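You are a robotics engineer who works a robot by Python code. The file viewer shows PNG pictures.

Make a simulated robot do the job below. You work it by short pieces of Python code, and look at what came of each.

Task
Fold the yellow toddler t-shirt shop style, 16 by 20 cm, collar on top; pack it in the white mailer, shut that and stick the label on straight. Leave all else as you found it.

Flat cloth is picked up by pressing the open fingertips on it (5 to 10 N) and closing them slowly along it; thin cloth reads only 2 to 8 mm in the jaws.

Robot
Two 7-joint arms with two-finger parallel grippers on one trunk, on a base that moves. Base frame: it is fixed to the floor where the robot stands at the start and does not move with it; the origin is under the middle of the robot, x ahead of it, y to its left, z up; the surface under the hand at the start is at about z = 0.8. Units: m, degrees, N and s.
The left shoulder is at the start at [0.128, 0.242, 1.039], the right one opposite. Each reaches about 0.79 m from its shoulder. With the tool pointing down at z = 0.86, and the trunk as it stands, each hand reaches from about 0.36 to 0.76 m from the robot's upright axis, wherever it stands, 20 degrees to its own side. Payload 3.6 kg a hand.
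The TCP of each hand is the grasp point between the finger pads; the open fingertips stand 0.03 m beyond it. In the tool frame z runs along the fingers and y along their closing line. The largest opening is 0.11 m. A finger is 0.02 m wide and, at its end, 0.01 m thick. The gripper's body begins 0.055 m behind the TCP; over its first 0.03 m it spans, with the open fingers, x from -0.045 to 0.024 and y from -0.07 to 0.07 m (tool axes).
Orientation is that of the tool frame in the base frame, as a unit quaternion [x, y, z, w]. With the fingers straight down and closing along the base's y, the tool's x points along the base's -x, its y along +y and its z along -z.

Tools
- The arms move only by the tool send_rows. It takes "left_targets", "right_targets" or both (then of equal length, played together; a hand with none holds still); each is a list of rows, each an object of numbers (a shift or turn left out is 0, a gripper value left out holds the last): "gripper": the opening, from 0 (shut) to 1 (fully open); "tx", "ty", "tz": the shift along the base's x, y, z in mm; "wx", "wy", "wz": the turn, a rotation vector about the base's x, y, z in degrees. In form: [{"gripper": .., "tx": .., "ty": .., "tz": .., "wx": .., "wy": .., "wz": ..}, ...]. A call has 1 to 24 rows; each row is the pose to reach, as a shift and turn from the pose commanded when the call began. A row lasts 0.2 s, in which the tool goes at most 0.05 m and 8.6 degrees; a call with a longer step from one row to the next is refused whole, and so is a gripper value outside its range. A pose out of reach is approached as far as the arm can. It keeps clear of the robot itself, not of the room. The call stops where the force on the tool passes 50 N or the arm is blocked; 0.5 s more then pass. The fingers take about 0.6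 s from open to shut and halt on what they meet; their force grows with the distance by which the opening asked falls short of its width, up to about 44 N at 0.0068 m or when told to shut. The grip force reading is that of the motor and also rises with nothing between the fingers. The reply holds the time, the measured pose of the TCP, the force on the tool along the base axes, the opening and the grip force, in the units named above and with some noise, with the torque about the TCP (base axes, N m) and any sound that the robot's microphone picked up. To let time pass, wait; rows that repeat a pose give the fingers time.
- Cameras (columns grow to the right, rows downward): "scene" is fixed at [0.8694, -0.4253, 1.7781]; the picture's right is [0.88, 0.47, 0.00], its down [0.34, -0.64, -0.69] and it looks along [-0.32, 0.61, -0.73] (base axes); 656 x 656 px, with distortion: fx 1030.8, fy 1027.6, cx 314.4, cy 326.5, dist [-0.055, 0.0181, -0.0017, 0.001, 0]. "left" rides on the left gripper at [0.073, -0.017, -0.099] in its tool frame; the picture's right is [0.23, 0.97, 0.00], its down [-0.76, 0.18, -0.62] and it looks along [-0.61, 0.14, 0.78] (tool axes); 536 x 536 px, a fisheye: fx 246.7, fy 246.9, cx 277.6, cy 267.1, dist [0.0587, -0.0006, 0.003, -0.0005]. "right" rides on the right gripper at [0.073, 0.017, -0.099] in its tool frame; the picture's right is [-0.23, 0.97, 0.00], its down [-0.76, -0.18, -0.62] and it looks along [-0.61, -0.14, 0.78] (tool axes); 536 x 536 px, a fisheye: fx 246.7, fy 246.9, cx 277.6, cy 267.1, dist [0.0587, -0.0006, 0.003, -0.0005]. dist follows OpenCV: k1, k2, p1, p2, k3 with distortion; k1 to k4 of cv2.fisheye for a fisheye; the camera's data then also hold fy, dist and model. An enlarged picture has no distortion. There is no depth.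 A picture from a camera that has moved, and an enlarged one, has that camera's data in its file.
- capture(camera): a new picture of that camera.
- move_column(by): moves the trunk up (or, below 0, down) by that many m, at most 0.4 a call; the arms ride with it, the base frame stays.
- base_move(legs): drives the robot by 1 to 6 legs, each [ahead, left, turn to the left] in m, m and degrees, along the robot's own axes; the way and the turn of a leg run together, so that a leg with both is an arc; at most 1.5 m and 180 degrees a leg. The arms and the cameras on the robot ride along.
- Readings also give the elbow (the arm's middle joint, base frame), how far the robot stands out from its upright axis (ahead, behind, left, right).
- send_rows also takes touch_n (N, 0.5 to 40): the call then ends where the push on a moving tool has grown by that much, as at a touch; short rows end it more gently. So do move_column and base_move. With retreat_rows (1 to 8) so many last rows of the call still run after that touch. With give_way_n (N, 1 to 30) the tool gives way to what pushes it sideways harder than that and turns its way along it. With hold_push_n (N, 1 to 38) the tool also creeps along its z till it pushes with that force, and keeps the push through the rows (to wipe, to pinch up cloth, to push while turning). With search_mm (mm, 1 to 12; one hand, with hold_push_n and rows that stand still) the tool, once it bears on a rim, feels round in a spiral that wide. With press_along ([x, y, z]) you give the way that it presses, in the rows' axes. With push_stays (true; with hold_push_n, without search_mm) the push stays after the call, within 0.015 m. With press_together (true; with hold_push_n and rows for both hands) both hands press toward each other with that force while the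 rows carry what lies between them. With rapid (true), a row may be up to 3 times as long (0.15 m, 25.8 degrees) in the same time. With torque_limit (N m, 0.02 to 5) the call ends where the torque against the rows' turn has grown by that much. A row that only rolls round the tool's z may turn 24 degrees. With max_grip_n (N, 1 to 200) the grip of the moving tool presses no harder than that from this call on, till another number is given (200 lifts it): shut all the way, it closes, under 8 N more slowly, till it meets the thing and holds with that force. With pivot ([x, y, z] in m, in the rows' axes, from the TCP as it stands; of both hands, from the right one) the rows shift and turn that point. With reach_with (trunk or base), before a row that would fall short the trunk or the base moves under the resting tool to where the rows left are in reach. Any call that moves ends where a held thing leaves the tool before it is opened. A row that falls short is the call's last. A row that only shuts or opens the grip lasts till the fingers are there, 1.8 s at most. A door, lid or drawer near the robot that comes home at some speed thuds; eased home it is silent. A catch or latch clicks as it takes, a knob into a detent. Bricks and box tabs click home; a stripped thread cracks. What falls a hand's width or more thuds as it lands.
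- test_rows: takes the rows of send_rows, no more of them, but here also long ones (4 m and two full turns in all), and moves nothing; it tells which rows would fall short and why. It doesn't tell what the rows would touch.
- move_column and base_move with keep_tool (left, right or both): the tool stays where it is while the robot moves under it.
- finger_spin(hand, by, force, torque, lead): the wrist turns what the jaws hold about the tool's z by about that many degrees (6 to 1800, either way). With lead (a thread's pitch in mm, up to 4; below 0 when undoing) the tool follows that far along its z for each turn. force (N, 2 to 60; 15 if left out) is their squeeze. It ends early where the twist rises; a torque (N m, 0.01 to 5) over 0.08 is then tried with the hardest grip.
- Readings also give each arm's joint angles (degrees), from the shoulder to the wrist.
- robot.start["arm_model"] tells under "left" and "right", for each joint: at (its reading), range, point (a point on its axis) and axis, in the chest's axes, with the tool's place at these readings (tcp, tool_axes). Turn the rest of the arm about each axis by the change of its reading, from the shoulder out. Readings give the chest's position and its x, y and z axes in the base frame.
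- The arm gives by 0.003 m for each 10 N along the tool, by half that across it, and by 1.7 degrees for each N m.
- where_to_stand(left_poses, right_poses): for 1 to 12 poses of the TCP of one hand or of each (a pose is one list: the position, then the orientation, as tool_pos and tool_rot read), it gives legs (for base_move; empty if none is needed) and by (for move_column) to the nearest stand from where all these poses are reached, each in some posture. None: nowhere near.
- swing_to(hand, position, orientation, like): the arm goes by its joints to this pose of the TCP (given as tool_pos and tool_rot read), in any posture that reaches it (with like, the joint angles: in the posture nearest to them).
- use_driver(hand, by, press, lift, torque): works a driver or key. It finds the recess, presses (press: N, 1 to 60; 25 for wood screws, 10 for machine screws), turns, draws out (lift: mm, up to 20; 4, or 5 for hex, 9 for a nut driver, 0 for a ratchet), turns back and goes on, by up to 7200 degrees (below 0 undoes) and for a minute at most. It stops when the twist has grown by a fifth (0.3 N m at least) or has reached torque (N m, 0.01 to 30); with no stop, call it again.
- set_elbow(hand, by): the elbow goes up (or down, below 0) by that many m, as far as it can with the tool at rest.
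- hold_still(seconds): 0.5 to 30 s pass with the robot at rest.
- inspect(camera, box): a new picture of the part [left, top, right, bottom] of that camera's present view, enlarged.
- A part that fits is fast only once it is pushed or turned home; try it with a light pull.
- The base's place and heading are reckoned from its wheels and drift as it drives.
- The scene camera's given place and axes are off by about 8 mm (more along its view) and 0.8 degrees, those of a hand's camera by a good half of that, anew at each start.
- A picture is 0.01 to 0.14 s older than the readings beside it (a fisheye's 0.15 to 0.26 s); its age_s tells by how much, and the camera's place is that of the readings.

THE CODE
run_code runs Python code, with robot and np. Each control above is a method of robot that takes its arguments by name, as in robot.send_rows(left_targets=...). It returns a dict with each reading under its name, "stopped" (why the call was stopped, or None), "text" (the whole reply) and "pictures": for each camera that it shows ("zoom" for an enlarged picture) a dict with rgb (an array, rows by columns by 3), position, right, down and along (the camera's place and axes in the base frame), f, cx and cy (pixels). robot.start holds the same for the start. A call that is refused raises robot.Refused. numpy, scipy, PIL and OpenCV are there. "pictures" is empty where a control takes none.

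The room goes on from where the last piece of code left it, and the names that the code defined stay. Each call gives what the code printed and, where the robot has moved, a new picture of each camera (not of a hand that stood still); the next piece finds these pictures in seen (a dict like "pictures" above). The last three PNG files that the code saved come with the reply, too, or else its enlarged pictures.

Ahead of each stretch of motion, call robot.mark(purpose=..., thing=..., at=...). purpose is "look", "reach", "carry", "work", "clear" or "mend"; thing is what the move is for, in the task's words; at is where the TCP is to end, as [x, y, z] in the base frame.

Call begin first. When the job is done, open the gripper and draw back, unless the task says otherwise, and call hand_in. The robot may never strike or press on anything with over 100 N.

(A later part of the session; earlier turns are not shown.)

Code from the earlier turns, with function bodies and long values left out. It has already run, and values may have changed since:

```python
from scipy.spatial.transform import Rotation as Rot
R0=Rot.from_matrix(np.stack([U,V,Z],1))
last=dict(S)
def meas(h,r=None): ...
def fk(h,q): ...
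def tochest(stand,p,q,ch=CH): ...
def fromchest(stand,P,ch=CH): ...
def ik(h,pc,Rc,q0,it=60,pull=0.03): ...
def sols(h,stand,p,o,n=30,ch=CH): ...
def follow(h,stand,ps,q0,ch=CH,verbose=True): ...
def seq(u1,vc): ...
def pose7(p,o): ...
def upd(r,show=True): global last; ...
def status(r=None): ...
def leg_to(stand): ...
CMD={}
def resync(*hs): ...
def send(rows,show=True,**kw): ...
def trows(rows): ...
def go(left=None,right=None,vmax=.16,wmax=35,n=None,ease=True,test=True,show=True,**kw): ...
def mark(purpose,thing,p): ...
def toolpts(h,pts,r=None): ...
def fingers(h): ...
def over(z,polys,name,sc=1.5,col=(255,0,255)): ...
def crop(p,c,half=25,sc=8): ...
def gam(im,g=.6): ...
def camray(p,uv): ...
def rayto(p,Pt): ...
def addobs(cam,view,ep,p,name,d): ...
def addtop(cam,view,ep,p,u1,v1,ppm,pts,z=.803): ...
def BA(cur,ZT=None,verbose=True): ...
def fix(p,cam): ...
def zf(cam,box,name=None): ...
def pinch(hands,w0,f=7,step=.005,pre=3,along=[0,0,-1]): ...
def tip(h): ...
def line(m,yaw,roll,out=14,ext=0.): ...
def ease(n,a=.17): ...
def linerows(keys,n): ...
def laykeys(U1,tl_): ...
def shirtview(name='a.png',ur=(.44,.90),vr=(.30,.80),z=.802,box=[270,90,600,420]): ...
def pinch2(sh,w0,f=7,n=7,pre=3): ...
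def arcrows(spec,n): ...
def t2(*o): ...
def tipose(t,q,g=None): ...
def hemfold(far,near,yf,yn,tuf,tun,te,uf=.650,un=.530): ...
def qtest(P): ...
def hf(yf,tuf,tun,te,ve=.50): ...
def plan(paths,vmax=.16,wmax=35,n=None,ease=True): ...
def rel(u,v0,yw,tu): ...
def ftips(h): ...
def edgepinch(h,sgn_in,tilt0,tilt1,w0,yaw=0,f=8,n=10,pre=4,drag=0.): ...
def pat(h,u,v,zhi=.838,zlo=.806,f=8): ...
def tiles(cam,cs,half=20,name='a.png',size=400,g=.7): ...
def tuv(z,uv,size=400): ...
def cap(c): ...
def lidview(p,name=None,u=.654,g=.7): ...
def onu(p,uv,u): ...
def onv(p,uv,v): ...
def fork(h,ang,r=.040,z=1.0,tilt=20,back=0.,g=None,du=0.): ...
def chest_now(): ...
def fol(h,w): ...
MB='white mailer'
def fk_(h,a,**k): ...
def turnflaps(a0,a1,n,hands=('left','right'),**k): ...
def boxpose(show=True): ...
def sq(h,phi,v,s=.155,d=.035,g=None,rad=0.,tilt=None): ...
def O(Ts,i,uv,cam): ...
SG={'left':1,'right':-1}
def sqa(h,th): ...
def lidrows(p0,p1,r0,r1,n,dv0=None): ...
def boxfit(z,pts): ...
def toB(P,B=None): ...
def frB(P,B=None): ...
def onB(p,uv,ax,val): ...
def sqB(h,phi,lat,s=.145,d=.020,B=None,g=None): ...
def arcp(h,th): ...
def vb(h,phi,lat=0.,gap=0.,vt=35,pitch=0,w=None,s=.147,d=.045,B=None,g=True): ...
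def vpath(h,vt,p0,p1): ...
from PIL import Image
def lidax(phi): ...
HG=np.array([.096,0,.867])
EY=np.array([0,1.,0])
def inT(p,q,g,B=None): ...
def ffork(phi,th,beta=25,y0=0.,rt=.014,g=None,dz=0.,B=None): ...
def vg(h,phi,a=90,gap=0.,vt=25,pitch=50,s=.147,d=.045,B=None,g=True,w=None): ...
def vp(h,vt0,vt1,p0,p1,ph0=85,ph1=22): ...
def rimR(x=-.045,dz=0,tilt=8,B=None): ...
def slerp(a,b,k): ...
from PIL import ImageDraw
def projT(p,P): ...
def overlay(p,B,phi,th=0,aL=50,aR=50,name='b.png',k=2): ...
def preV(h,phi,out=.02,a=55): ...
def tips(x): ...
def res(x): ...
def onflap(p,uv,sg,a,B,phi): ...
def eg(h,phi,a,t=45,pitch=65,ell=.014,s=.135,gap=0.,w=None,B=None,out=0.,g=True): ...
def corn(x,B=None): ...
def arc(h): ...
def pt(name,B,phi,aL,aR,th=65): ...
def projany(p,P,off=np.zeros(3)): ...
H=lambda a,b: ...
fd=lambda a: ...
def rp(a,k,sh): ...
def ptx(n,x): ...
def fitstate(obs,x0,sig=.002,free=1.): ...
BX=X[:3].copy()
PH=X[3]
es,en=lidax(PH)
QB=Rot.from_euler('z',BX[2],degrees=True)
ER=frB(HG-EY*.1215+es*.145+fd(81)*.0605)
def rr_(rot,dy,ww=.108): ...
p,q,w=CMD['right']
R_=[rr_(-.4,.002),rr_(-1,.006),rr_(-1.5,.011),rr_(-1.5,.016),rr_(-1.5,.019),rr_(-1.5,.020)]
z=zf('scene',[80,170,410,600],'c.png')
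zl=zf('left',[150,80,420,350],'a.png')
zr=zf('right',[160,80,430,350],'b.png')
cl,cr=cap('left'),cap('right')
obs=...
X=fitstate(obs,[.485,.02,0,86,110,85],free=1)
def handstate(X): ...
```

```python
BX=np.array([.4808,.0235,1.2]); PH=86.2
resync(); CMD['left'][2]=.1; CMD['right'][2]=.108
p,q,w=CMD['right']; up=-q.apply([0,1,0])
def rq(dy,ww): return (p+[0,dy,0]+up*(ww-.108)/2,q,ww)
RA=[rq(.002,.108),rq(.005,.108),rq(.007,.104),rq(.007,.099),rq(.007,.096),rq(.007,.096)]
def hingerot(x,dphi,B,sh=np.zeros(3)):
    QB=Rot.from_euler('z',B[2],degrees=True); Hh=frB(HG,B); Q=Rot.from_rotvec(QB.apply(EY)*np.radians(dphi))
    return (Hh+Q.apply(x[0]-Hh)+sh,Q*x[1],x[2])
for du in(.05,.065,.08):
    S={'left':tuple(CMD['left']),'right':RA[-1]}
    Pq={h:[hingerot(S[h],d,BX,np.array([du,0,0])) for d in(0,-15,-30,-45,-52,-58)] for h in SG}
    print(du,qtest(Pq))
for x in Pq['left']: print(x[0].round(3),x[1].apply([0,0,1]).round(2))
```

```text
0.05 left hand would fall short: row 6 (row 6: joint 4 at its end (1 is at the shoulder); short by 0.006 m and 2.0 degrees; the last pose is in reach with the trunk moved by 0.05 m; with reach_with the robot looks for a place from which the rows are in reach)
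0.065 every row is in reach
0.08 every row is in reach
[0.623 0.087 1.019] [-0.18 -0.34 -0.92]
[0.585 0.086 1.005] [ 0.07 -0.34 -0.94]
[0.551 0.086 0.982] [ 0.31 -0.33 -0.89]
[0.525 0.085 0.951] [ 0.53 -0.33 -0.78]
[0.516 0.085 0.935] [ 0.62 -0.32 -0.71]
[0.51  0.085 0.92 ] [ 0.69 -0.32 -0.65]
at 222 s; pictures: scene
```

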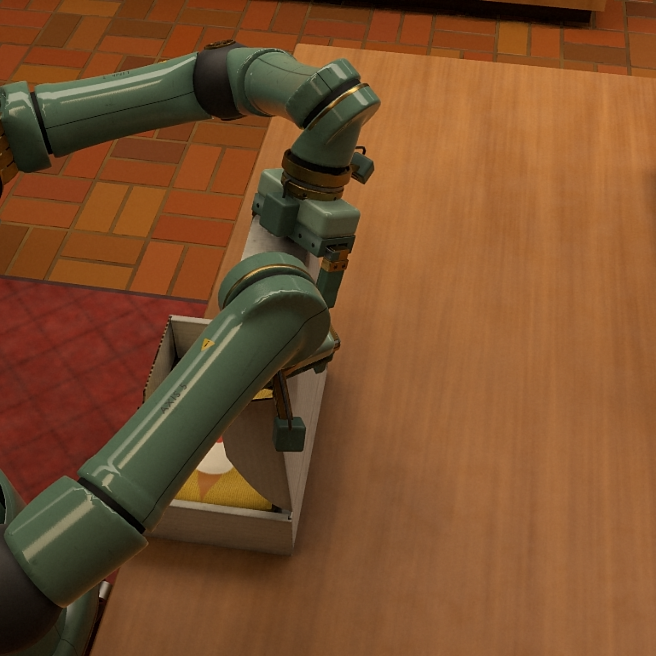

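```python
cL=tuple(CMD['left']); e=ease(9)
rows={'left':[cL]*6+[(cL[0]+[.076*k,0,0],cL[1],.1) for k in e],'right':RA+[(RA[-1][0]+[.076*k,0,0],RA[-1][1],.096) for k in e]}
mark('mend',MB,rows['left'][-1][0])
r=send(rows)
for h in SG: print(h,R0.inv().apply(last[h+'_wrist_torque']).round(2))
z=zf('scene',[140,170,470,600],'c.png'); zl=zf('left',[150,80,420,350],'a.png'); zr=zf('right',[160,80,430,350],'b.png'); cl,cr=cap('left'),cap('right')
```

```text
t=225.7 stop=None
  L p=[0.6182 0.0869 1.0199] z=[-0.19 -0.34 -0.92] y=[ 0.75 -0.66  0.09] F=[-1.6  0.1  3.2] w=0.0998 gf=1.2
  R p=[ 0.619  -0.0504  1.0193] z=[-0.16  0.38 -0.91] y=[-0.81 -0.58 -0.1 ] F=[ 0.3 -1.9  1.8] w=0.0978 gf=0.1
  | left joints allow a turn about the tool's z of: [160.0, -220.0]
  | right joints allow a turn about the tool's z of: [110.0, -230.0]
left [0.25 0.1  0.02]
right [ 0.04 -0.01  0.03]
at 226 s; pictures: scene, right, left, c.png, a.png, b.png
```

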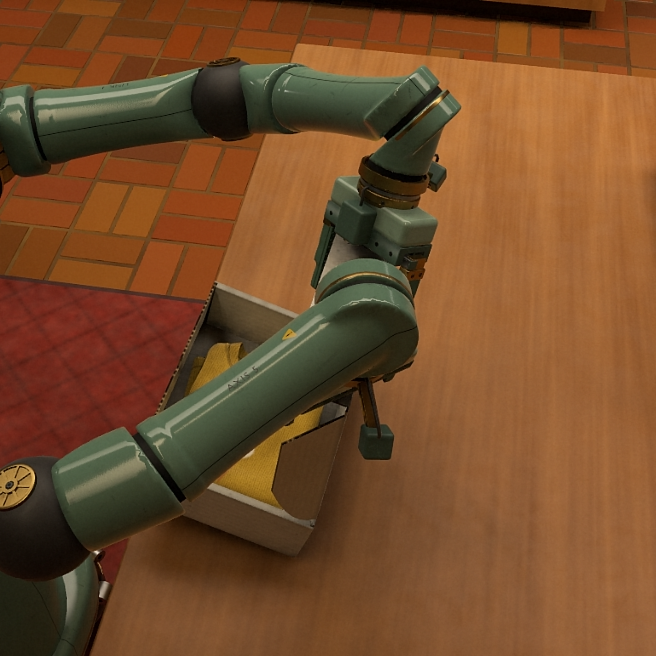

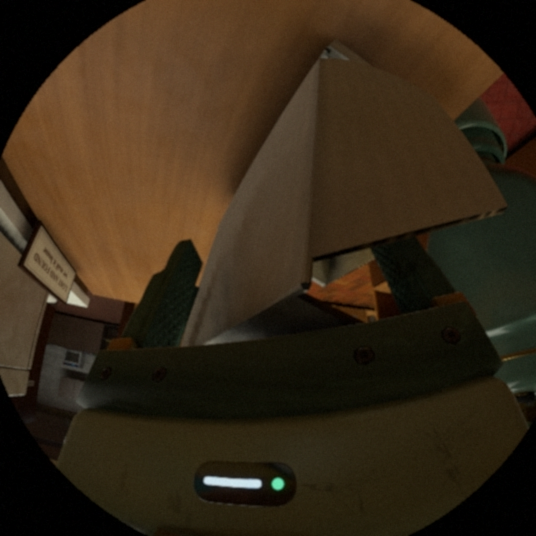

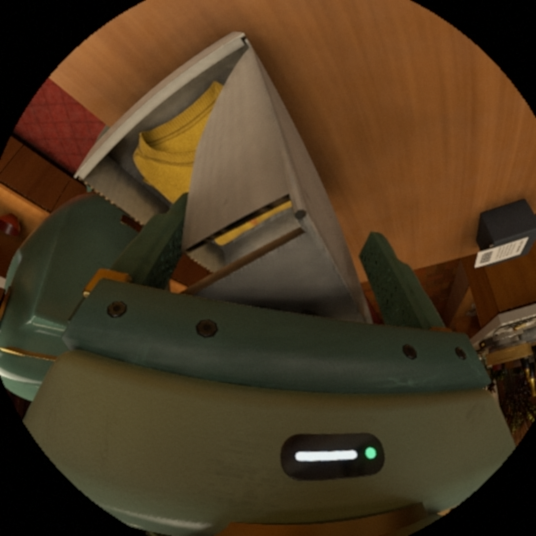

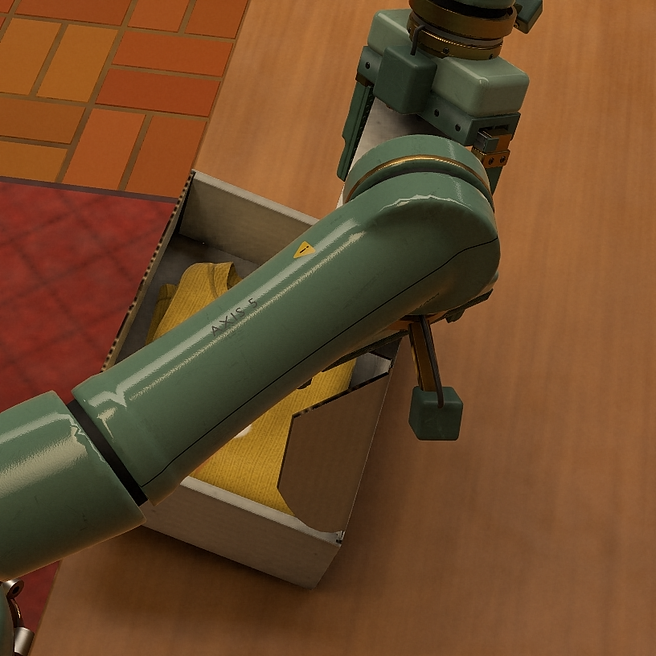

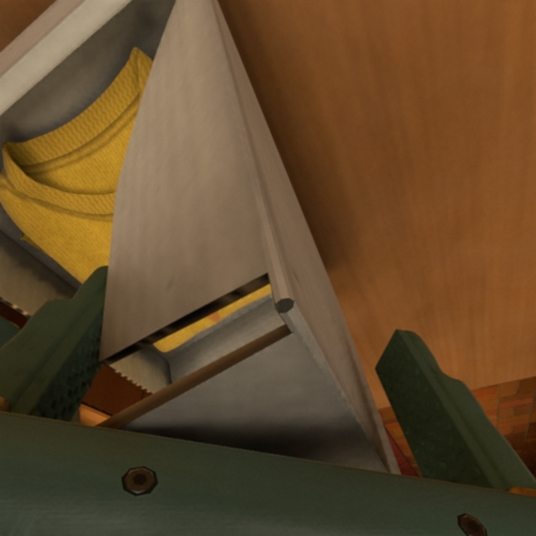

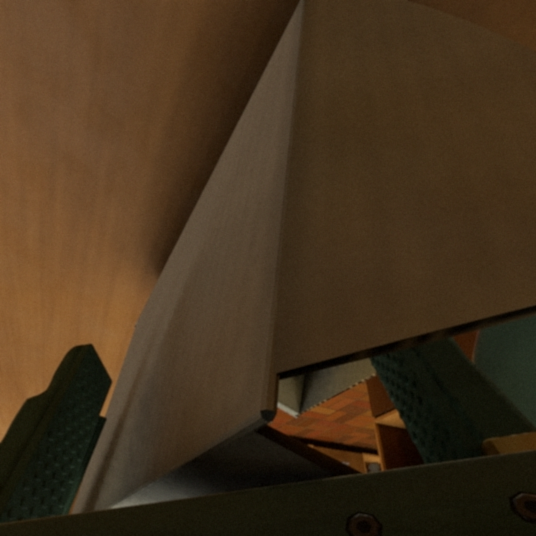

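```python
obs=[('s',z,'FL',(193,171)),('s',z,'BR',(341,543)),('s',z,'BRb',(316,588)),('s',z,'R2',(278,488)),('s',z,'R1',(293,414)),('s',z,'R0',(388,372)),
     ('l',zl,'L1',(102,361)),('l',zl,'CL',(285,304)),('l',zl,'L0',(268,276)),('l',cl,'BL',(243,33)),('l',cl,'FL',(75,177)),('l',zl,'FR',(158,350)),
     ('r',cr,'R1',(506,207)),('r',zr,'R0',(277,374)),('r',zr,'CR',(267,415)),('r',cr,'BR',(332,45))]
X=fitstate(obs,[.51,.02,-5,100,100,55],free=3)
handstate(X)
```

```text
B [ 0.5078  0.0429 -4.5196] phi 92.5 aL 109.2 aR 60.2 offL [-11.9   0.7 -25.2] offR [ 1.7 -5.8  7.5] roll,pitch,dz [4.6813 8.5831 0.0193]
[ -1.9  -0.2  -1.5  -3.3   7.6  -5.   -3.8  -5.4  -2.2   4.2   1.9  10.3
   0.2  -0.7   0.2   2.3   0.4   1.8  -9.4   0.7   4.1 -21.6   5.3  23.2
   4.7   0.9   1.4  -4.2   1.   -2.   -5.9   6.6]
left s,y,en [ 0.1224  0.065  -0.0447]
left s,y,en [0.135  0.0053 0.0342]
right s,y,en [ 0.1357 -0.0356  0.0421]
right s,y,en [ 0.1226 -0.098  -0.032 ]
at 226 s; pictures: none, as the robot has not moved
```

```python
z=zf('scene',[130,270,430,570],'a.png'); zl=zf('left',[60,20,340,300],'b.png'); zr=zf('right',[270,20,530,300],'c.png')
```

```text
at 226 s; pictures: a.png, b.png, c.png
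```

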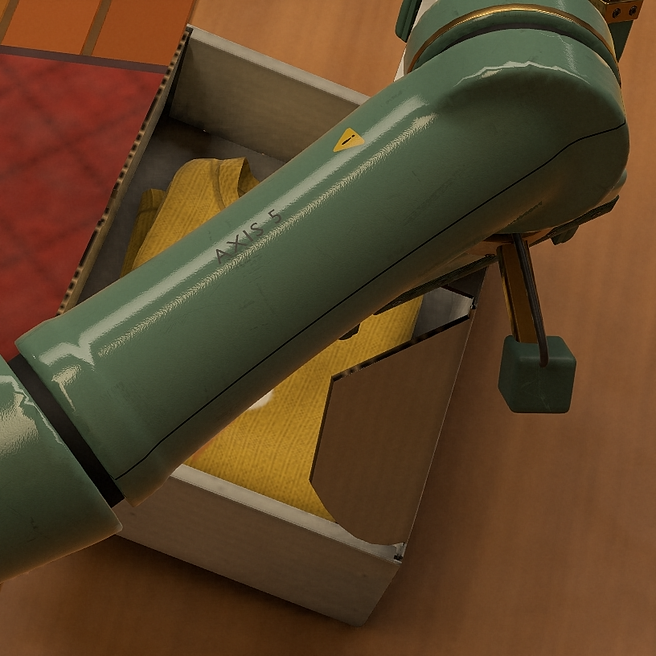

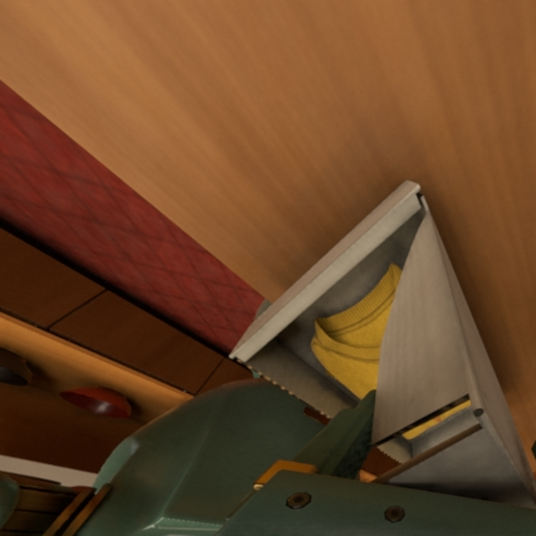

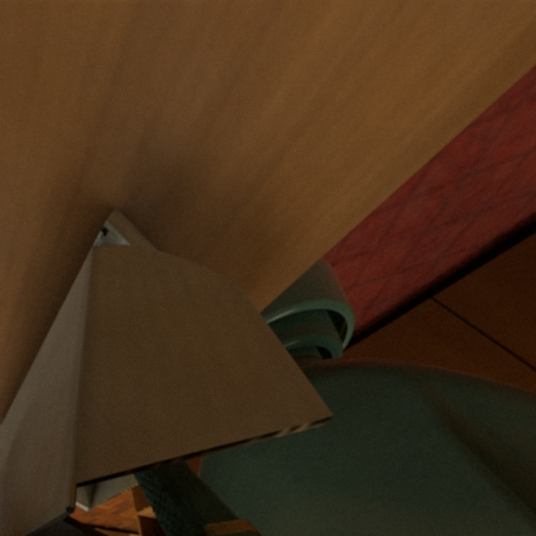

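```python
obs=[('s',z,'FL',(189,26)),('s',z,'BR',(400,558)),('s',z,'BRb',(363,626)),('s',z,'R2',(309,481)),('s',z,'R1',(333,377)),('s',z,'R0',(470,315)),
     ('l',zl,'L1',(373,443)),('l',zl,'CL',(479,412)),('l',zl,'L0',(470,396)),('l',zl,'BL',(421,193)),('l',zl,'FL',(230,357)),('l',zl,'BLb',(411,181)),
     ('r',zr,'R1',(332,418)),('r',zr,'R0',(77,485)),('r',zr,'CR',(70,511)),('r',zr,'BR',(103,226)),('r',zr,'BRb',(116,209))]
X=fitstate(obs,[.51,.02,-5,90,100,55],free=30)
for n in('BRb','BLb','FRb','FLb','CL','CR','L1','R1'): print(n,ptx(n,X).round(4))
for h in SG:
    p,q=meas(h); print(h,[ (p+q.apply([-.0095,sy*last[h+'_width']/2,.03])).round(4) for sy in(-1,1)])
```

```text
B [ 0.5012  0.0314 -4.4176] phi 82.8 aL 112.1 aR 52.2 offL [-0.8 -0.7 -1.9] offR [-1.5 -3.2 -0.6] roll,pitch,dz [-0.2112 16.3111  0.0269]
[ 0.3 -0.2  0.3  1.4 -0.9  0.4 -0.2 -1.7 -0.3  0.6  0.3 -0.7 -0.8  2.5
  0.5  1.5  0.4  0.2  0.5 -4.   2.2 -2.5 -2.4  3.4  0.2 -0.7 -0.6  0.1
 -0.6  0.8  1.9 -1.3 -1.5  1.5]
BRb [ 0.5848 -0.1095  0.7968]
BLb [0.6052 0.1577 0.7959]
FRb [ 0.3973 -0.095   0.8519]
FLb [0.4176 0.1722 0.8509]
CL [0.6524 0.1425 1.0532]
CR [ 0.6339 -0.0998  1.0541]
L1 [0.5907 0.1243 1.0326]
R1 [ 0.5793 -0.1329  1.0322]
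left [array([0.5694, 0.1033, 0.9912]), array([0.6439, 0.0375, 1.0003])]
right [array([ 0.6486, -0.0039,  1.0007]), array([ 0.5693, -0.0603,  0.9909])]
at 226 s; pictures: none, as the robot has not moved
```

```python
def cg(h,phi,s,y,e,t,pitch,w,B=None,sh=(0,0,0)):
    """pose from the lower pad's inner tip corner at lid coordinates (s, outward y, en)"""
    es,en=lidax(phi); eo=EY*SG[h]; t,p=np.radians([t,pitch])
    z0=-eo*np.cos(t)-en*np.sin(t); up=en*np.cos(t)-eo*np.sin(t)
    z=z0*np.cos(p)-es*np.sin(p); xin=es*np.cos(p)+z0*np.sin(p); x=-xin
    low=HG+es*s+eo*y+en*e
    return inT(low+up*w/2-z*.03-xin*.0095+np.array(sh),Rot.from_matrix(np.stack([x,np.cross(z,x),z],1)),w,B)
Bold=BX.copy(); Bf=np.array([.4973,.0316,-4.4])
Lf=inT(toB(cL[0],Bold)+[0,0,-.0005],Rot.from_euler('z',-Bold[2],degrees=True)*cL[1],.1,Bf)
pL,qL,_=CMD['left']
def Lk(k): return (pL+(Lf[0]-pL)*k,slerp(qL,Lf[1],k),.1)
WL=[Lk(.45),Lk(1),Lk(1),Lk(1)]
WR=[cg('right',86,.138,.094,-.083,29,60,.11,Bf,(.05*.55,0,0)),cg('right',86,.148,.125,-.087,25,57,.11,Bf),cg('right',86,.148,.188,-.072,33,55,.105,Bf),cg('right',86,.148,.182,-.042,48,55,.09,Bf)]
rows=plan({'left':WL,'right':WR},.075,28)
print(Lf[0].round(4),len(rows['left']),trows(rows))
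for a,b in zip(rows['left'],rows['right']):
    k=(a[0][0]-pL[0])/(Lf[0][0]-pL[0]); es,en=lidax(86)
    print(round(k,2),a[0].round(3),[np.round([(c-HG)@es,c[1],(c-HG)@en-.05*(1-k)],3).tolist() for c in corn(b,Bf)],round(b[2],3))
```

```text
[0.5652 0.0888 1.0182] 16 every row is in reach
0.03 [0.617 0.087 1.019] [[0.129, -0.025, 0.015], [0.125, -0.085, -0.06]] 0.097
0.11 [0.613 0.087 1.019] [[0.13, -0.027, 0.014], [0.127, -0.086, -0.066]] 0.099
0.25 [0.606 0.088 1.019] [[0.132, -0.032, 0.013], [0.131, -0.088, -0.074]] 0.104
0.4 [0.597 0.088 1.018] [[0.135, -0.039, 0.013], [0.135, -0.092, -0.081]] 0.109
0.58 [0.588 0.088 1.018] [[0.139, -0.047, 0.012], [0.139, -0.098, -0.085]] 0.11
0.79 [0.577 0.088 1.018] [[0.143, -0.058, 0.012], [0.143, -0.106, -0.087]] 0.11
0.95 [0.568 0.089 1.018] [[0.147, -0.07, 0.012], [0.147, -0.117, -0.087]] 0.11
1.0 [0.565 0.089 1.018] [[0.148, -0.082, 0.013], [0.148, -0.128, -0.087]] 0.11
1.0 [0.565 0.089 1.018] [[0.148, -0.098, 0.014], [0.148, -0.146, -0.084]] 0.108
1.0 [0.565 0.089 1.018] [[0.148, -0.115, 0.015], [0.148, -0.166, -0.08]] 0.107
1.0 [0.565 0.089 1.018] [[0.148, -0.128, 0.016], [0.148, -0.182, -0.076]] 0.106
1.0 [0.565 0.089 1.018] [[0.148, -0.131, 0.016], [0.148, -0.188, -0.071]] 0.104
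1.0 [0.565 0.089 1.018] [[0.148, -0.128, 0.016], [0.148, -0.189, -0.062]] 0.099
1.0 [0.565 0.089 1.018] [[0.148, -0.123, 0.017], [0.148, -0.187, -0.051]] 0.094
1.0 [0.565 0.089 1.018] [[0.148, -0.117, 0.018], [0.148, -0.184, -0.044]] 0.091
1.0 [0.565 0.089 1.018] [[0.148, -0.115, 0.018], [0.148, -0.182, -0.042]] 0.09
at 226 s; pictures: scene
```

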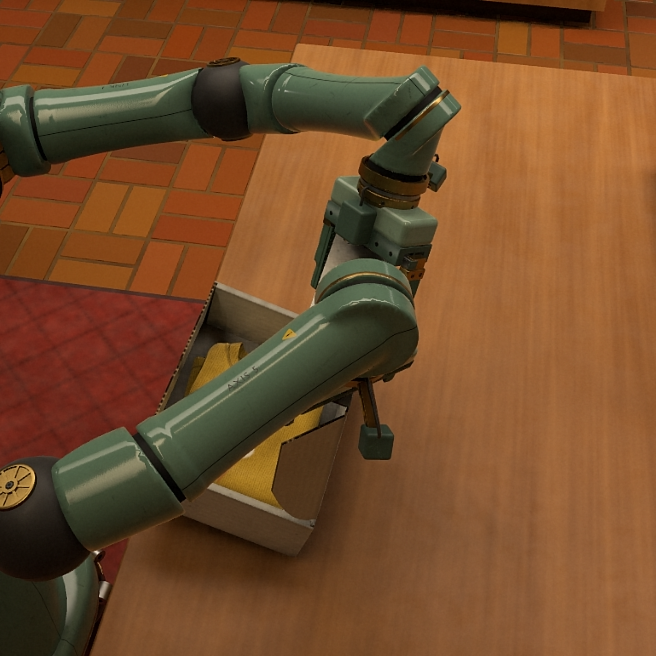

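```python
mark('mend',MB,WR[-1][0])
r=send(rows)
for h in SG: print(h,R0.inv().apply(last[h+'_wrist_torque']).round(2))
z=zf('scene',[90,170,420,600],'c.png'); zl=zf('left',[150,80,420,350],'a.png'); zr=zf('right',[160,60,450,350],'b.png'); cl,cr=cap('left'),cap('right')
```

```text
t=229.1 stop=None
  L p=[0.5657 0.0883 1.0184] z=[-0.21 -0.32 -0.92] y=[ 0.68 -0.73  0.1 ] F=[-0.1  0.4  1.4] w=0.0994 gf=0.0
  R p=[ 0.5759 -0.1402  1.0338] z=[-0.34  0.41 -0.85] y=[-0.72 -0.69 -0.04] F=[-0.1 -0.8  0.6] w=0.0907 gf=0.0
  | left joints allow a turn about the tool's z of: [160.0, -220.0]
  | right joints allow a turn about the tool's z of: [120.0, -220.0]
left [ 0.12  0.04 -0.02]
right [ 0.06 -0.05 -0.05]
at 229 s; pictures: scene, right, left, c.png, a.png, b.png
```

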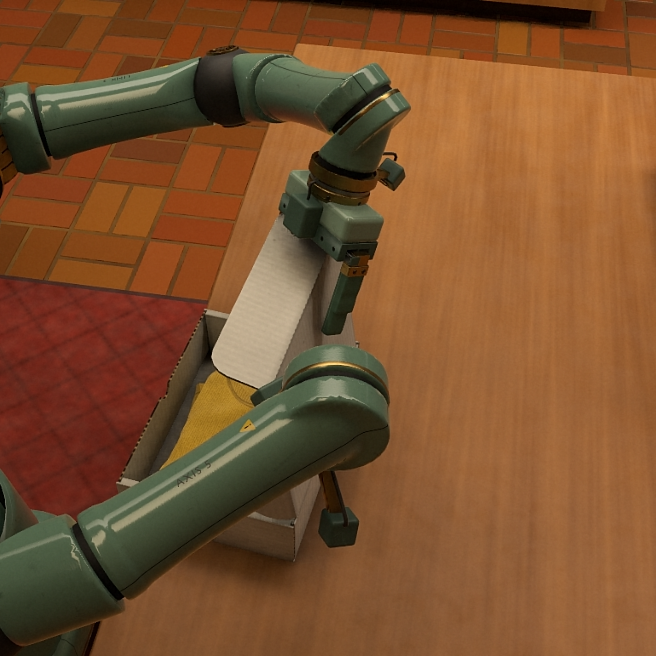

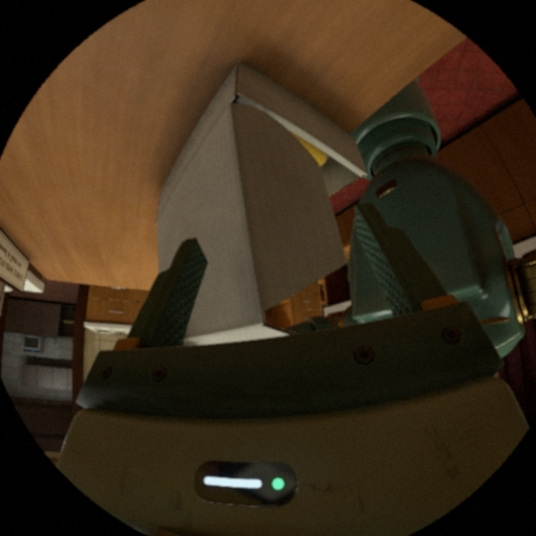

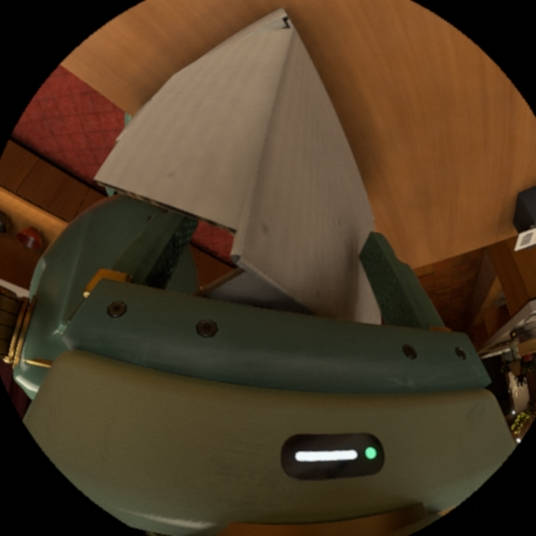

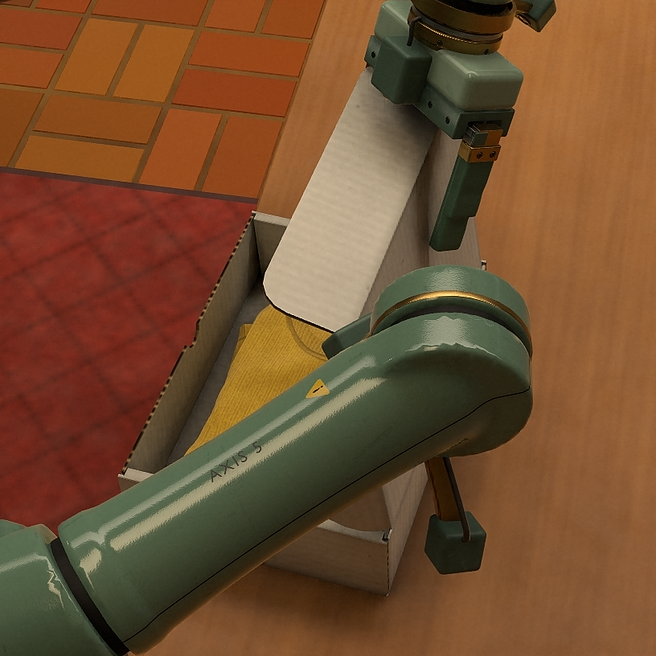

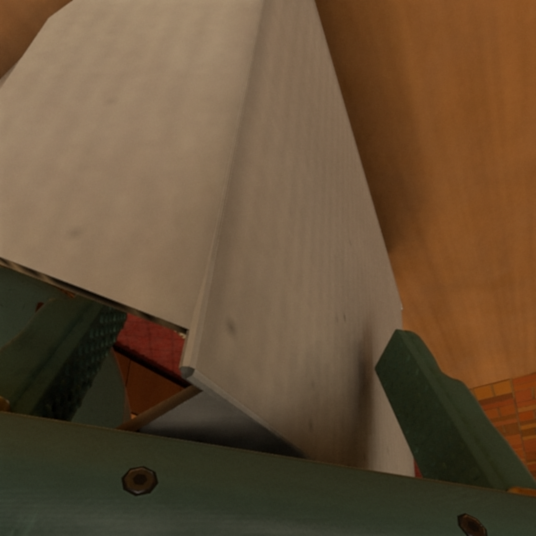

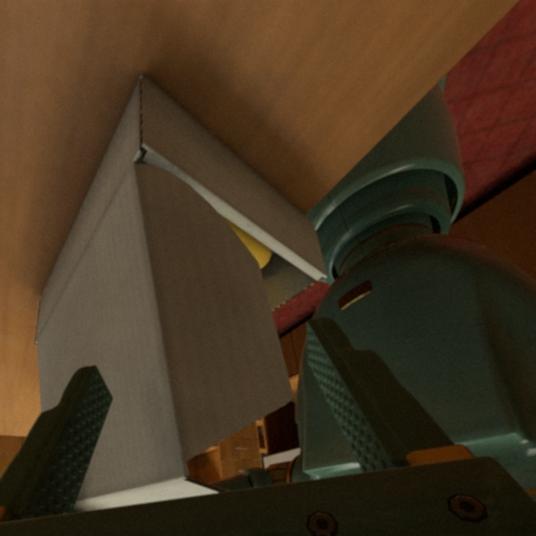

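```python
obs=[('s',z,'FL',(253,212)),('s',z,'BL',(486,262)),('s',z,'FR',(119,477)),('s',z,'BR',(388,541)),('s',z,'BRb',(388,594)),
     ('l',cl,'L1',(94,180)),('l',cl,'L2',(173,75)),('l',cl,'BL',(288,14)),('l',zl,'L0',(188,332)),('l',zl,'CL',(187,373)),('l',zl,'BR',(401,308)),
     ('r',zr,'BR',(141,146)),('r',zr,'BRb',(141,75)),('r',zr,'FR',(327,279)),('r',zr,'R1',(293,399)),('r',zr,'R2',(262,270)),('r',zr,'R0',(186,461)),('r',zr,'BL',(37,343))]
X=fitstate(obs,[.497,.03,-4,84,70,55],free=.1)
handstate(X)
```

```text
B [ 0.5019  0.0286 -6.0177] phi 83.1 aL 64.5 aR 54.9 offL [-0.7 -0.5 -4.7] offR [-2.6 -2.6 -0.9] roll,pitch,dz [-0.0082  0.2027 -0.0003]
[-1.1 -0.8 -0.7 -0.8  0.6 -1.5 -0.   0.8  0.5  1.6  0.2 -2.2 -1.4  2.1
 -1.   0.8 -0.1 -1.7 -0.3 -0.8  3.1  2.3  2.6 -0.3  1.7 -0.7 -2.1 -1.3
  0.3 -0.9 -0.7  0.2 -0.5 -0.7 -2.6  3.9]
left s,y,en [ 0.1319  0.0818 -0.0721]
left s,y,en [0.1327 0.017  0.0032]
right s,y,en [ 0.1465 -0.1093  0.0247]
right s,y,en [ 0.1496 -0.1785 -0.034 ]
at 229 s; pictures: none, as the robot has not moved
```

```python
BX=X[:3].copy(); BH={'left':BX+[-.0007,-.0005,0],'right':BX+[-.002,-.0026,0]}
def edge(h,phi,a,ell=.004,gap=.004,w=.098,pitch=55,s=.145,out=0.,B=None):
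    A=np.radians(a); t=np.radians(45)
    for _ in range(8):
        e=-.0605*np.sin(A)+.0012*np.cos(A)-ell*np.sin(t); t=np.arccos((.0015+gap-e)/w)
    y=.1215+.0605*np.cos(A)+.0012*np.sin(A)-ell*np.cos(t)+out
    return cg(h,phi,s,y,e,np.degrees(t),pitch,w,BH[h] if B is None else B)
bl=BH['left']
WL=[cg('left',83,.141,.092,-.085,29,60,.11,bl),cg('left',83,.147,.125,-.089,25,58,.11,bl),cg('left',83,.147,.174,-.080,33,57,.108,bl),edge('left',82.5,64.5,out=.02,gap=.006)]
eR=edge('right',82.5,55,out=.02,gap=.006); c=tuple(CMD['right'])
WR=[(c[0]+(eR[0]-c[0])*k,slerp(c[1],eR[1],k),.098) for k in(.25,.5,.75,1)]
rows=plan({'left':WL,'right':WR},.09,30)
print(len(rows['left']),trows(rows)); es,en=lidax(83)
for a,b in zip(rows['left'],rows['right']):
    print([np.round([(c-HG)@es,c[1],(c-HG)@en],3).tolist() for c in corn(a)+corn(b)],round(a[2],3))
def descent(h,a,ph0,ph1,p1=30,n=6,**k): return [edge(h,ph0+(ph1-ph0)*x,a,pitch=55+(p1-55)*x,**k) for x in np.linspace(0,1,n)]
for p1 in(20,30,40): print(p1,qtest({h:[edge(h,83,60)]+descent(h,101,83,28,p1,gap=0) for h in SG}))
```

```text
11 left hand would fall short: row 7, 8, 9, 10, 11 (row 7: joint 5 at its end (1 is at the shoulder); short by 0.02 m and 5.0 degrees; another posture of the arm reaches the last pose; with reach_with the robot looks for a place from which the rows are in reach)
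[[0.133, 0.082, -0.075], [0.134, 0.019, 0.004], [0.147, -0.109, 0.024], [0.15, -0.178, -0.035]] 0.101
[[0.137, 0.084, -0.081], [0.138, 0.027, 0.007], [0.147, -0.107, 0.023], [0.149, -0.179, -0.038]] 0.105
[[0.141, 0.092, -0.086], [0.141, 0.039, 0.011], [0.147, -0.105, 0.021], [0.149, -0.18, -0.041]] 0.11
[[0.145, 0.105, -0.088], [0.145, 0.057, 0.011], [0.146, -0.104, 0.018], [0.148, -0.18, -0.044]] 0.11
[[0.147, 0.123, -0.089], [0.147, 0.077, 0.01], [0.146, -0.103, 0.016], [0.147, -0.179, -0.046]] 0.11
[[0.148, 0.146, -0.088], [0.147, 0.097, 0.009], [0.146, -0.102, 0.013], [0.147, -0.179, -0.048]] 0.109
[[0.147, 0.169, -0.083], [0.147, 0.113, 0.01], [0.146, -0.102, 0.011], [0.146, -0.179, -0.05]] 0.108
[[0.147, 0.175, -0.077], [0.147, 0.114, 0.009], [0.146, -0.101, 0.009], [0.146, -0.178, -0.051]] 0.106
[[0.146, 0.175, -0.069], [0.146, 0.108, 0.008], [0.145, -0.1, 0.007], [0.145, -0.178, -0.053]] 0.102
[[0.145, 0.169, -0.062], [0.145, 0.097, 0.006], [0.145, -0.1, 0.005], [0.145, -0.178, -0.055]] 0.099
[[0.145, 0.165, -0.059], [0.145, 0.092, 0.006], [0.145, -0.1, 0.005], [0.145, -0.178, -0.055]] 0.098
20 left hand would fall short: row 1, 2, 3 (row 1: joint 5 at its end (1 is at the shoulder); short by 0.052 m and 12.0 degrees; another posture of the arm reaches the last pose; with reach_with the robot looks for a place from which the rows are in reach)
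30 left hand would fall short: row 1, 2, 3 (row 1: joint 5 at its end (1 is at the shoulder); short by 0.052 m and 12.0 degrees; another posture of the arm reaches the last pose; with reach_with the robot looks for a place from which the rows are in reach)
40 left hand would fall short: row 1, 2, 3 (row 1: joint 5 at its end (1 is at the shoulder); short by 0.052 m and 12.0 degrees; another posture of the arm reaches the last pose; with reach_with the robot looks for a place from which the rows are in reach)
at 229 s; pictures: scene
```

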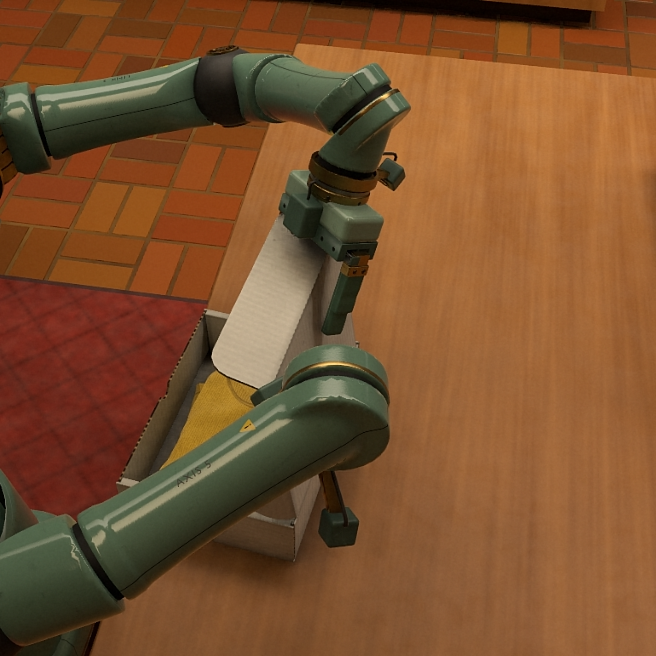

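```python
def descent(h,a,ph0,ph1,p0=55,p1=30,n=6,**k): return [edge(h,ph0+(ph1-ph0)*x,a,pitch=p0+(p1-p0)*x,**k) for x in np.linspace(0,1,n)]
for p0 in(65,70,75,80):
  for w in(.092,.098):
    W=[cg('left',83,.147,.125,-.089,25,p0-4,.11,bl),cg('left',83,.147,.174,-.080,33,p0-2,.108,bl),edge('left',82.5,64.5,out=.02,gap=.006,pitch=p0,w=w),edge('left',82.5,64.5,pitch=p0,w=w)]+descent('left',103,83,28,p0,38,gap=0.003,w=w)
    print(p0,w,qtest({'left':W})[:170])
_=fol('left',W)
```

```text
65 0.092 left hand would fall short: row 2, 3, 4, 5 (row 2: joint 5 at its end (1 is at the shoulder); short by 0.015 m and 3.0 degrees; another posture of the arm reaches the las
65 0.098 left hand would fall short: row 2, 3, 4, 5 (row 2: joint 5 at its end (1 is at the shoulder); short by 0.015 m and 3.0 degrees; another posture of the arm reaches the las
70 0.092 every row is in reach
70 0.098 left hand would fall short: row 3, 4 (row 3: joint 5 at its end (1 is at the shoulder); short by 0.008 m and 6.0 degrees; another posture of the arm reaches the last pose
75 0.092 every row is in reach
75 0.098 every row is in reach
80 0.092 every row is in reach
80 0.098 every row is in reach
left [112.7, 25.1, -68.6, 76.9, 160.0, -132.8, -29.4]
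   [0.565 0.089 1.018] [ 117   26  -75   77  161 -127  -35] err 0.000 0.0 elbow [0.42 0.34 1.09]
   [0.556 0.14  1.036] [ 126   36  -83   89  154 -120  -23] err 0.000 0.0 elbow [0.38 0.39 1.13]
   [0.566 0.18  1.037] [ 129   39  -87   86  156 -124  -35] err 0.000 0.0 elbow [0.37 0.4  1.13]
   [0.575 0.16  1.037] [ 130   33  -89   83  156 -125  -49] err 0.000 0.0 elbow [0.38 0.38 1.14]
   [0.572 0.139 1.037] [ 130   31  -89   83  156 -124  -48] err 0.000 0.0 elbow [0.39 0.37 1.14]
   [0.566 0.102 1.036] [ 129   26  -88   82  155 -123  -42] err 0.000 0.0 elbow [0.4  0.34 1.15]
   [0.539 0.108 1.024] [ 125   35  -82   97  147 -114  -42] err 0.000 0.0 elbow [0.39 0.39 1.12]
   [0.514 0.113 1.007] [ 119   42  -77  109  139 -106  -44] err 0.000 0.0 elbow [0.37 0.42 1.09]
   [0.493 0.117 0.986] [112  48 -72 119 131 -97 -49] err 0.000 0.0 elbow [0.35 0.45 1.07]
   [0.477 0.12  0.961] [104  54 -68 127 123 -89 -57] err 0.000 0.0 elbow [0.33 0.47 1.04]
   [0.466 0.123 0.934] [ 96  59 -66 132 116 -80 -67] err 0.000 0.0 elbow [0.31 0.48 1.01]
at 229 s; pictures: scene
```

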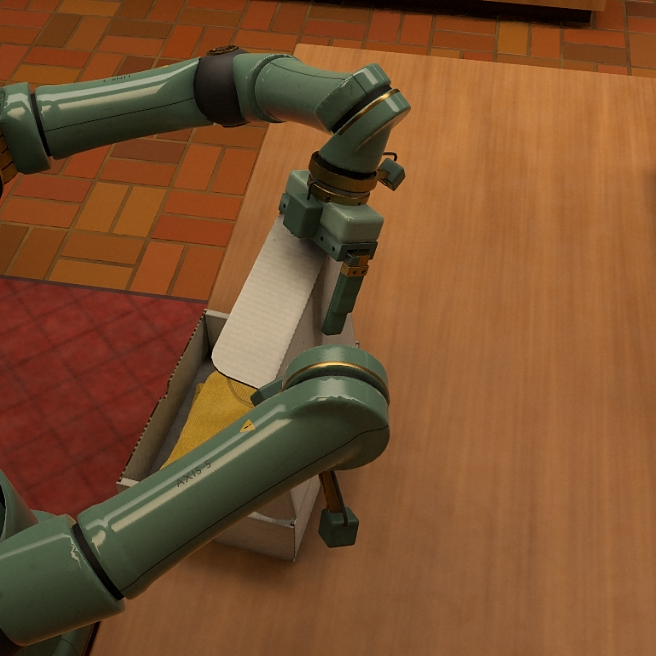

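```python
PT={'left':73,'right':58}; WW={'left':.094,'right':.097}; A0={'left':64.5,'right':55}
WL=[cg('left',83,.141,.092,-.085,29,63,.11,bl),cg('left',83,.147,.125,-.089,25,67,.11,bl),cg('left',83,.147,.174,-.080,33,71,.108,bl),edge('left',82.5,64.5,out=.02,gap=.006,pitch=73,w=.094)]
eR=edge('right',82.5,55,out=.02,gap=.006,pitch=58,w=.097)
WR=[(c[0]+(eR[0]-c[0])*k,slerp(c[1],eR[1],k),.097) for k in(.25,.5,.75,1)]
mark('mend',MB,WL[-1][0])
r=go(left=WL,right=WR,vmax=.09,wmax=30,max_grip_n=200)
z=zf('scene',[90,170,420,600],'c.png'); zl=zf('left',[140,60,430,350],'a.png'); zr=zf('right',[160,60,450,350],'b.png'); cl,cr=cap('left'),cap('right')
```

```text
t=231.8 stop=None
  L p=[0.5782 0.1645 1.0344] z=[-0.11 -0.19 -0.98] y=[ 0.6  -0.8   0.08] F=[ 0.1 -0.3  0.3] w=0.0954 gf=0.1
  R p=[ 0.5558 -0.1311  1.0301] z=[-0.27  0.36 -0.9 ] y=[-0.69 -0.72 -0.08] F=[ 0.  -0.6  0.8] w=0.0975 gf=0.0
  | left joints allow a turn about the tool's z of: [140.0, -230.0]
  | right joints allow a turn about the tool's z of: [120.0, -220.0]
at 232 s; pictures: scene, right, left, c.png, a.png, b.png
```

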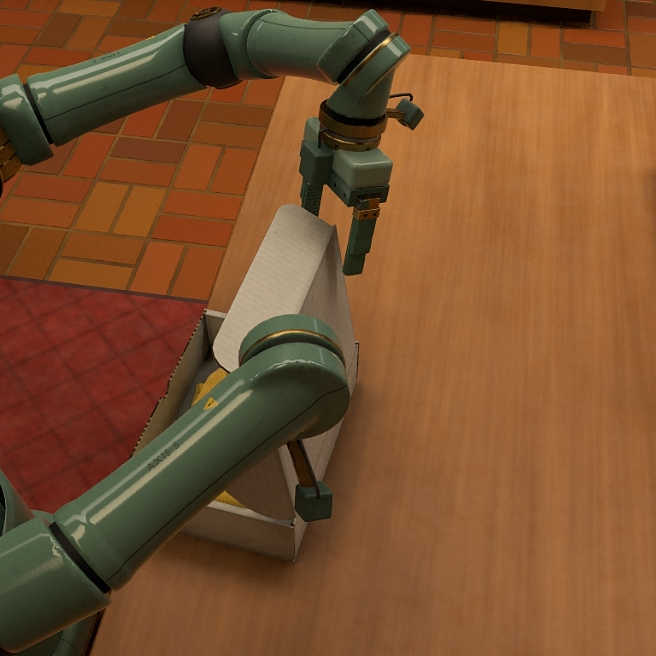

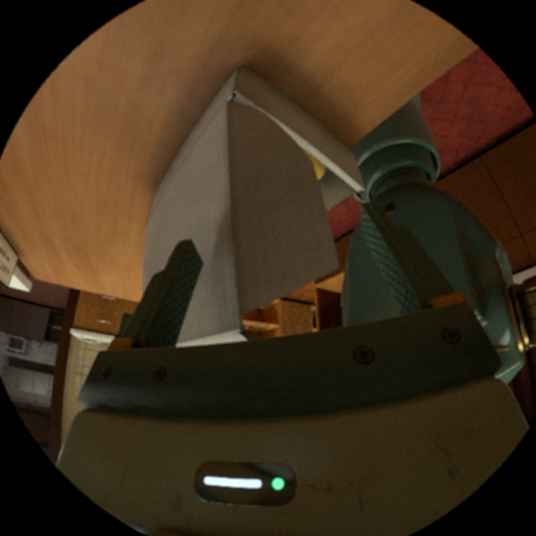

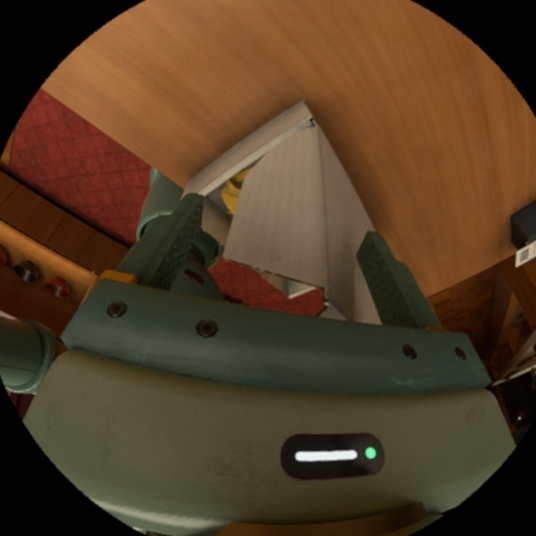

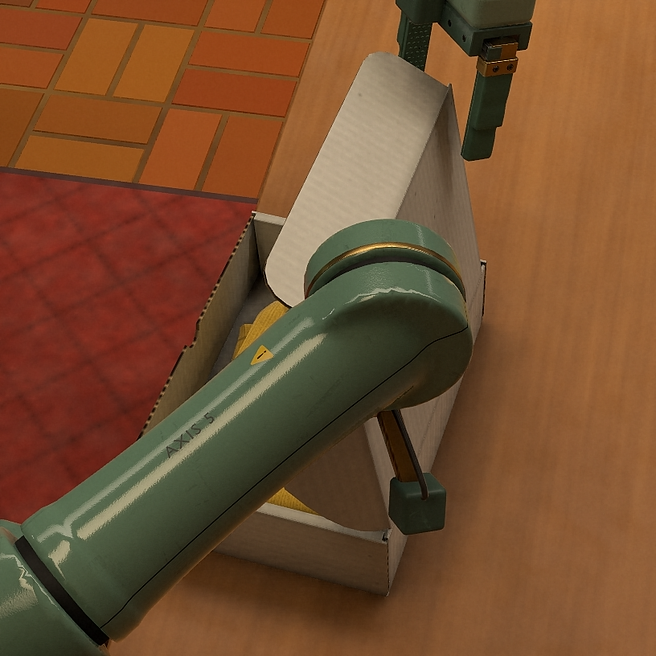

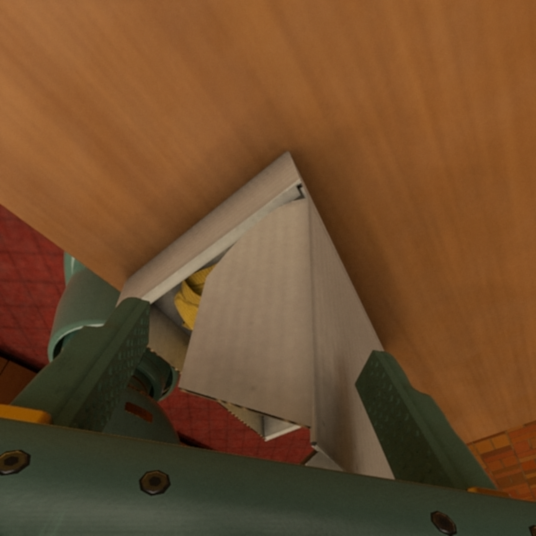

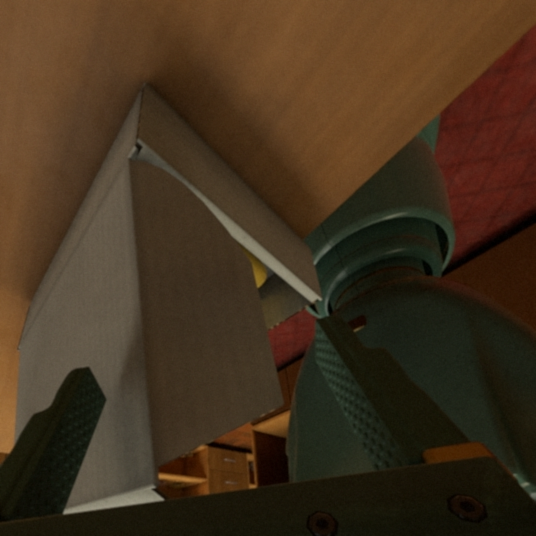

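```python
obs=[('s',z,'FL',(253,212)),('s',z,'BL',(486,262)),('s',z,'BR',(386,541)),('s',z,'BRb',(387,594)),('s',z,'CL',(450,85)),
     ('l',zl,'L1',(178,388)),('l',zl,'L2',(205,281)),('l',zl,'BL',(303,182)),('l',zl,'BLb',(289,152)),('l',zl,'L0',(311,427)),('l',zl,'CL',(313,444)),('l',zl,'FR',(264,439)),
     ('r',zr,'BR',(136,142)),('r',zr,'BRb',(145,84)),('r',zr,'FR',(321,298)),('r',zr,'R1',(284,405)),('r',zr,'R2',(251,262)),('r',zr,'R0',(157,467)),('r',zr,'BL',(19,345))]
X=fitstate(obs,[.497,.03,-4,84,70,55],free=.1)
handstate(X)
for h,p_,nm in(('left',zl,'a.png'),('right',zr,'b.png')):
    im=Image.fromarray(p_['rgb']).resize((1072,1072),Image.BICUBIC); D=ImageDraw.Draw(im); p,q=meas(h); w=last[h+'_width']
    for sy in(-1,1):
        D.line([tuple((projany(p_,p+q.apply([x,sy*w/2,zz]))+.5)*2) for x,zz in((-.0095,-.02),(-.0095,.03),(.0095,.03),(.0095,-.02))],fill='red')
    im.save(nm)
```

```text
B [ 0.5014  0.0287 -6.5187] phi 82.4 aL 66.6 aR 50.2 offL [-2.  -1.  -4.7] offR [-0.9 -2.2 -2.6] roll,pitch,dz [-0.2967 -0.1022 -0.0005]
[-0.3 -0.7 -0.5 -0.2 -0.8  0.1 -0.7  1.3  1.7 -1.2 -0.9 -1.2 -0.   1.2
 -1.4 -0.1  2.2 -0.6 -1.3 -1.  -0.9 -0.3  2.4  2.3  2.3 -0.3  0.7 -1.9
 -2.   0.7 -0.4 -2.8  1.4  1.3 -1.3 -1.6 -1.3  5.1]
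left s,y,en [ 0.1451  0.1659 -0.0587]
left s,y,en [0.1444 0.0968 0.0071]
right s,y,en [ 0.1445 -0.0993  0.0085]
right s,y,en [ 0.1445 -0.1768 -0.0507]
at 232 s; pictures: a.png, b.png
```

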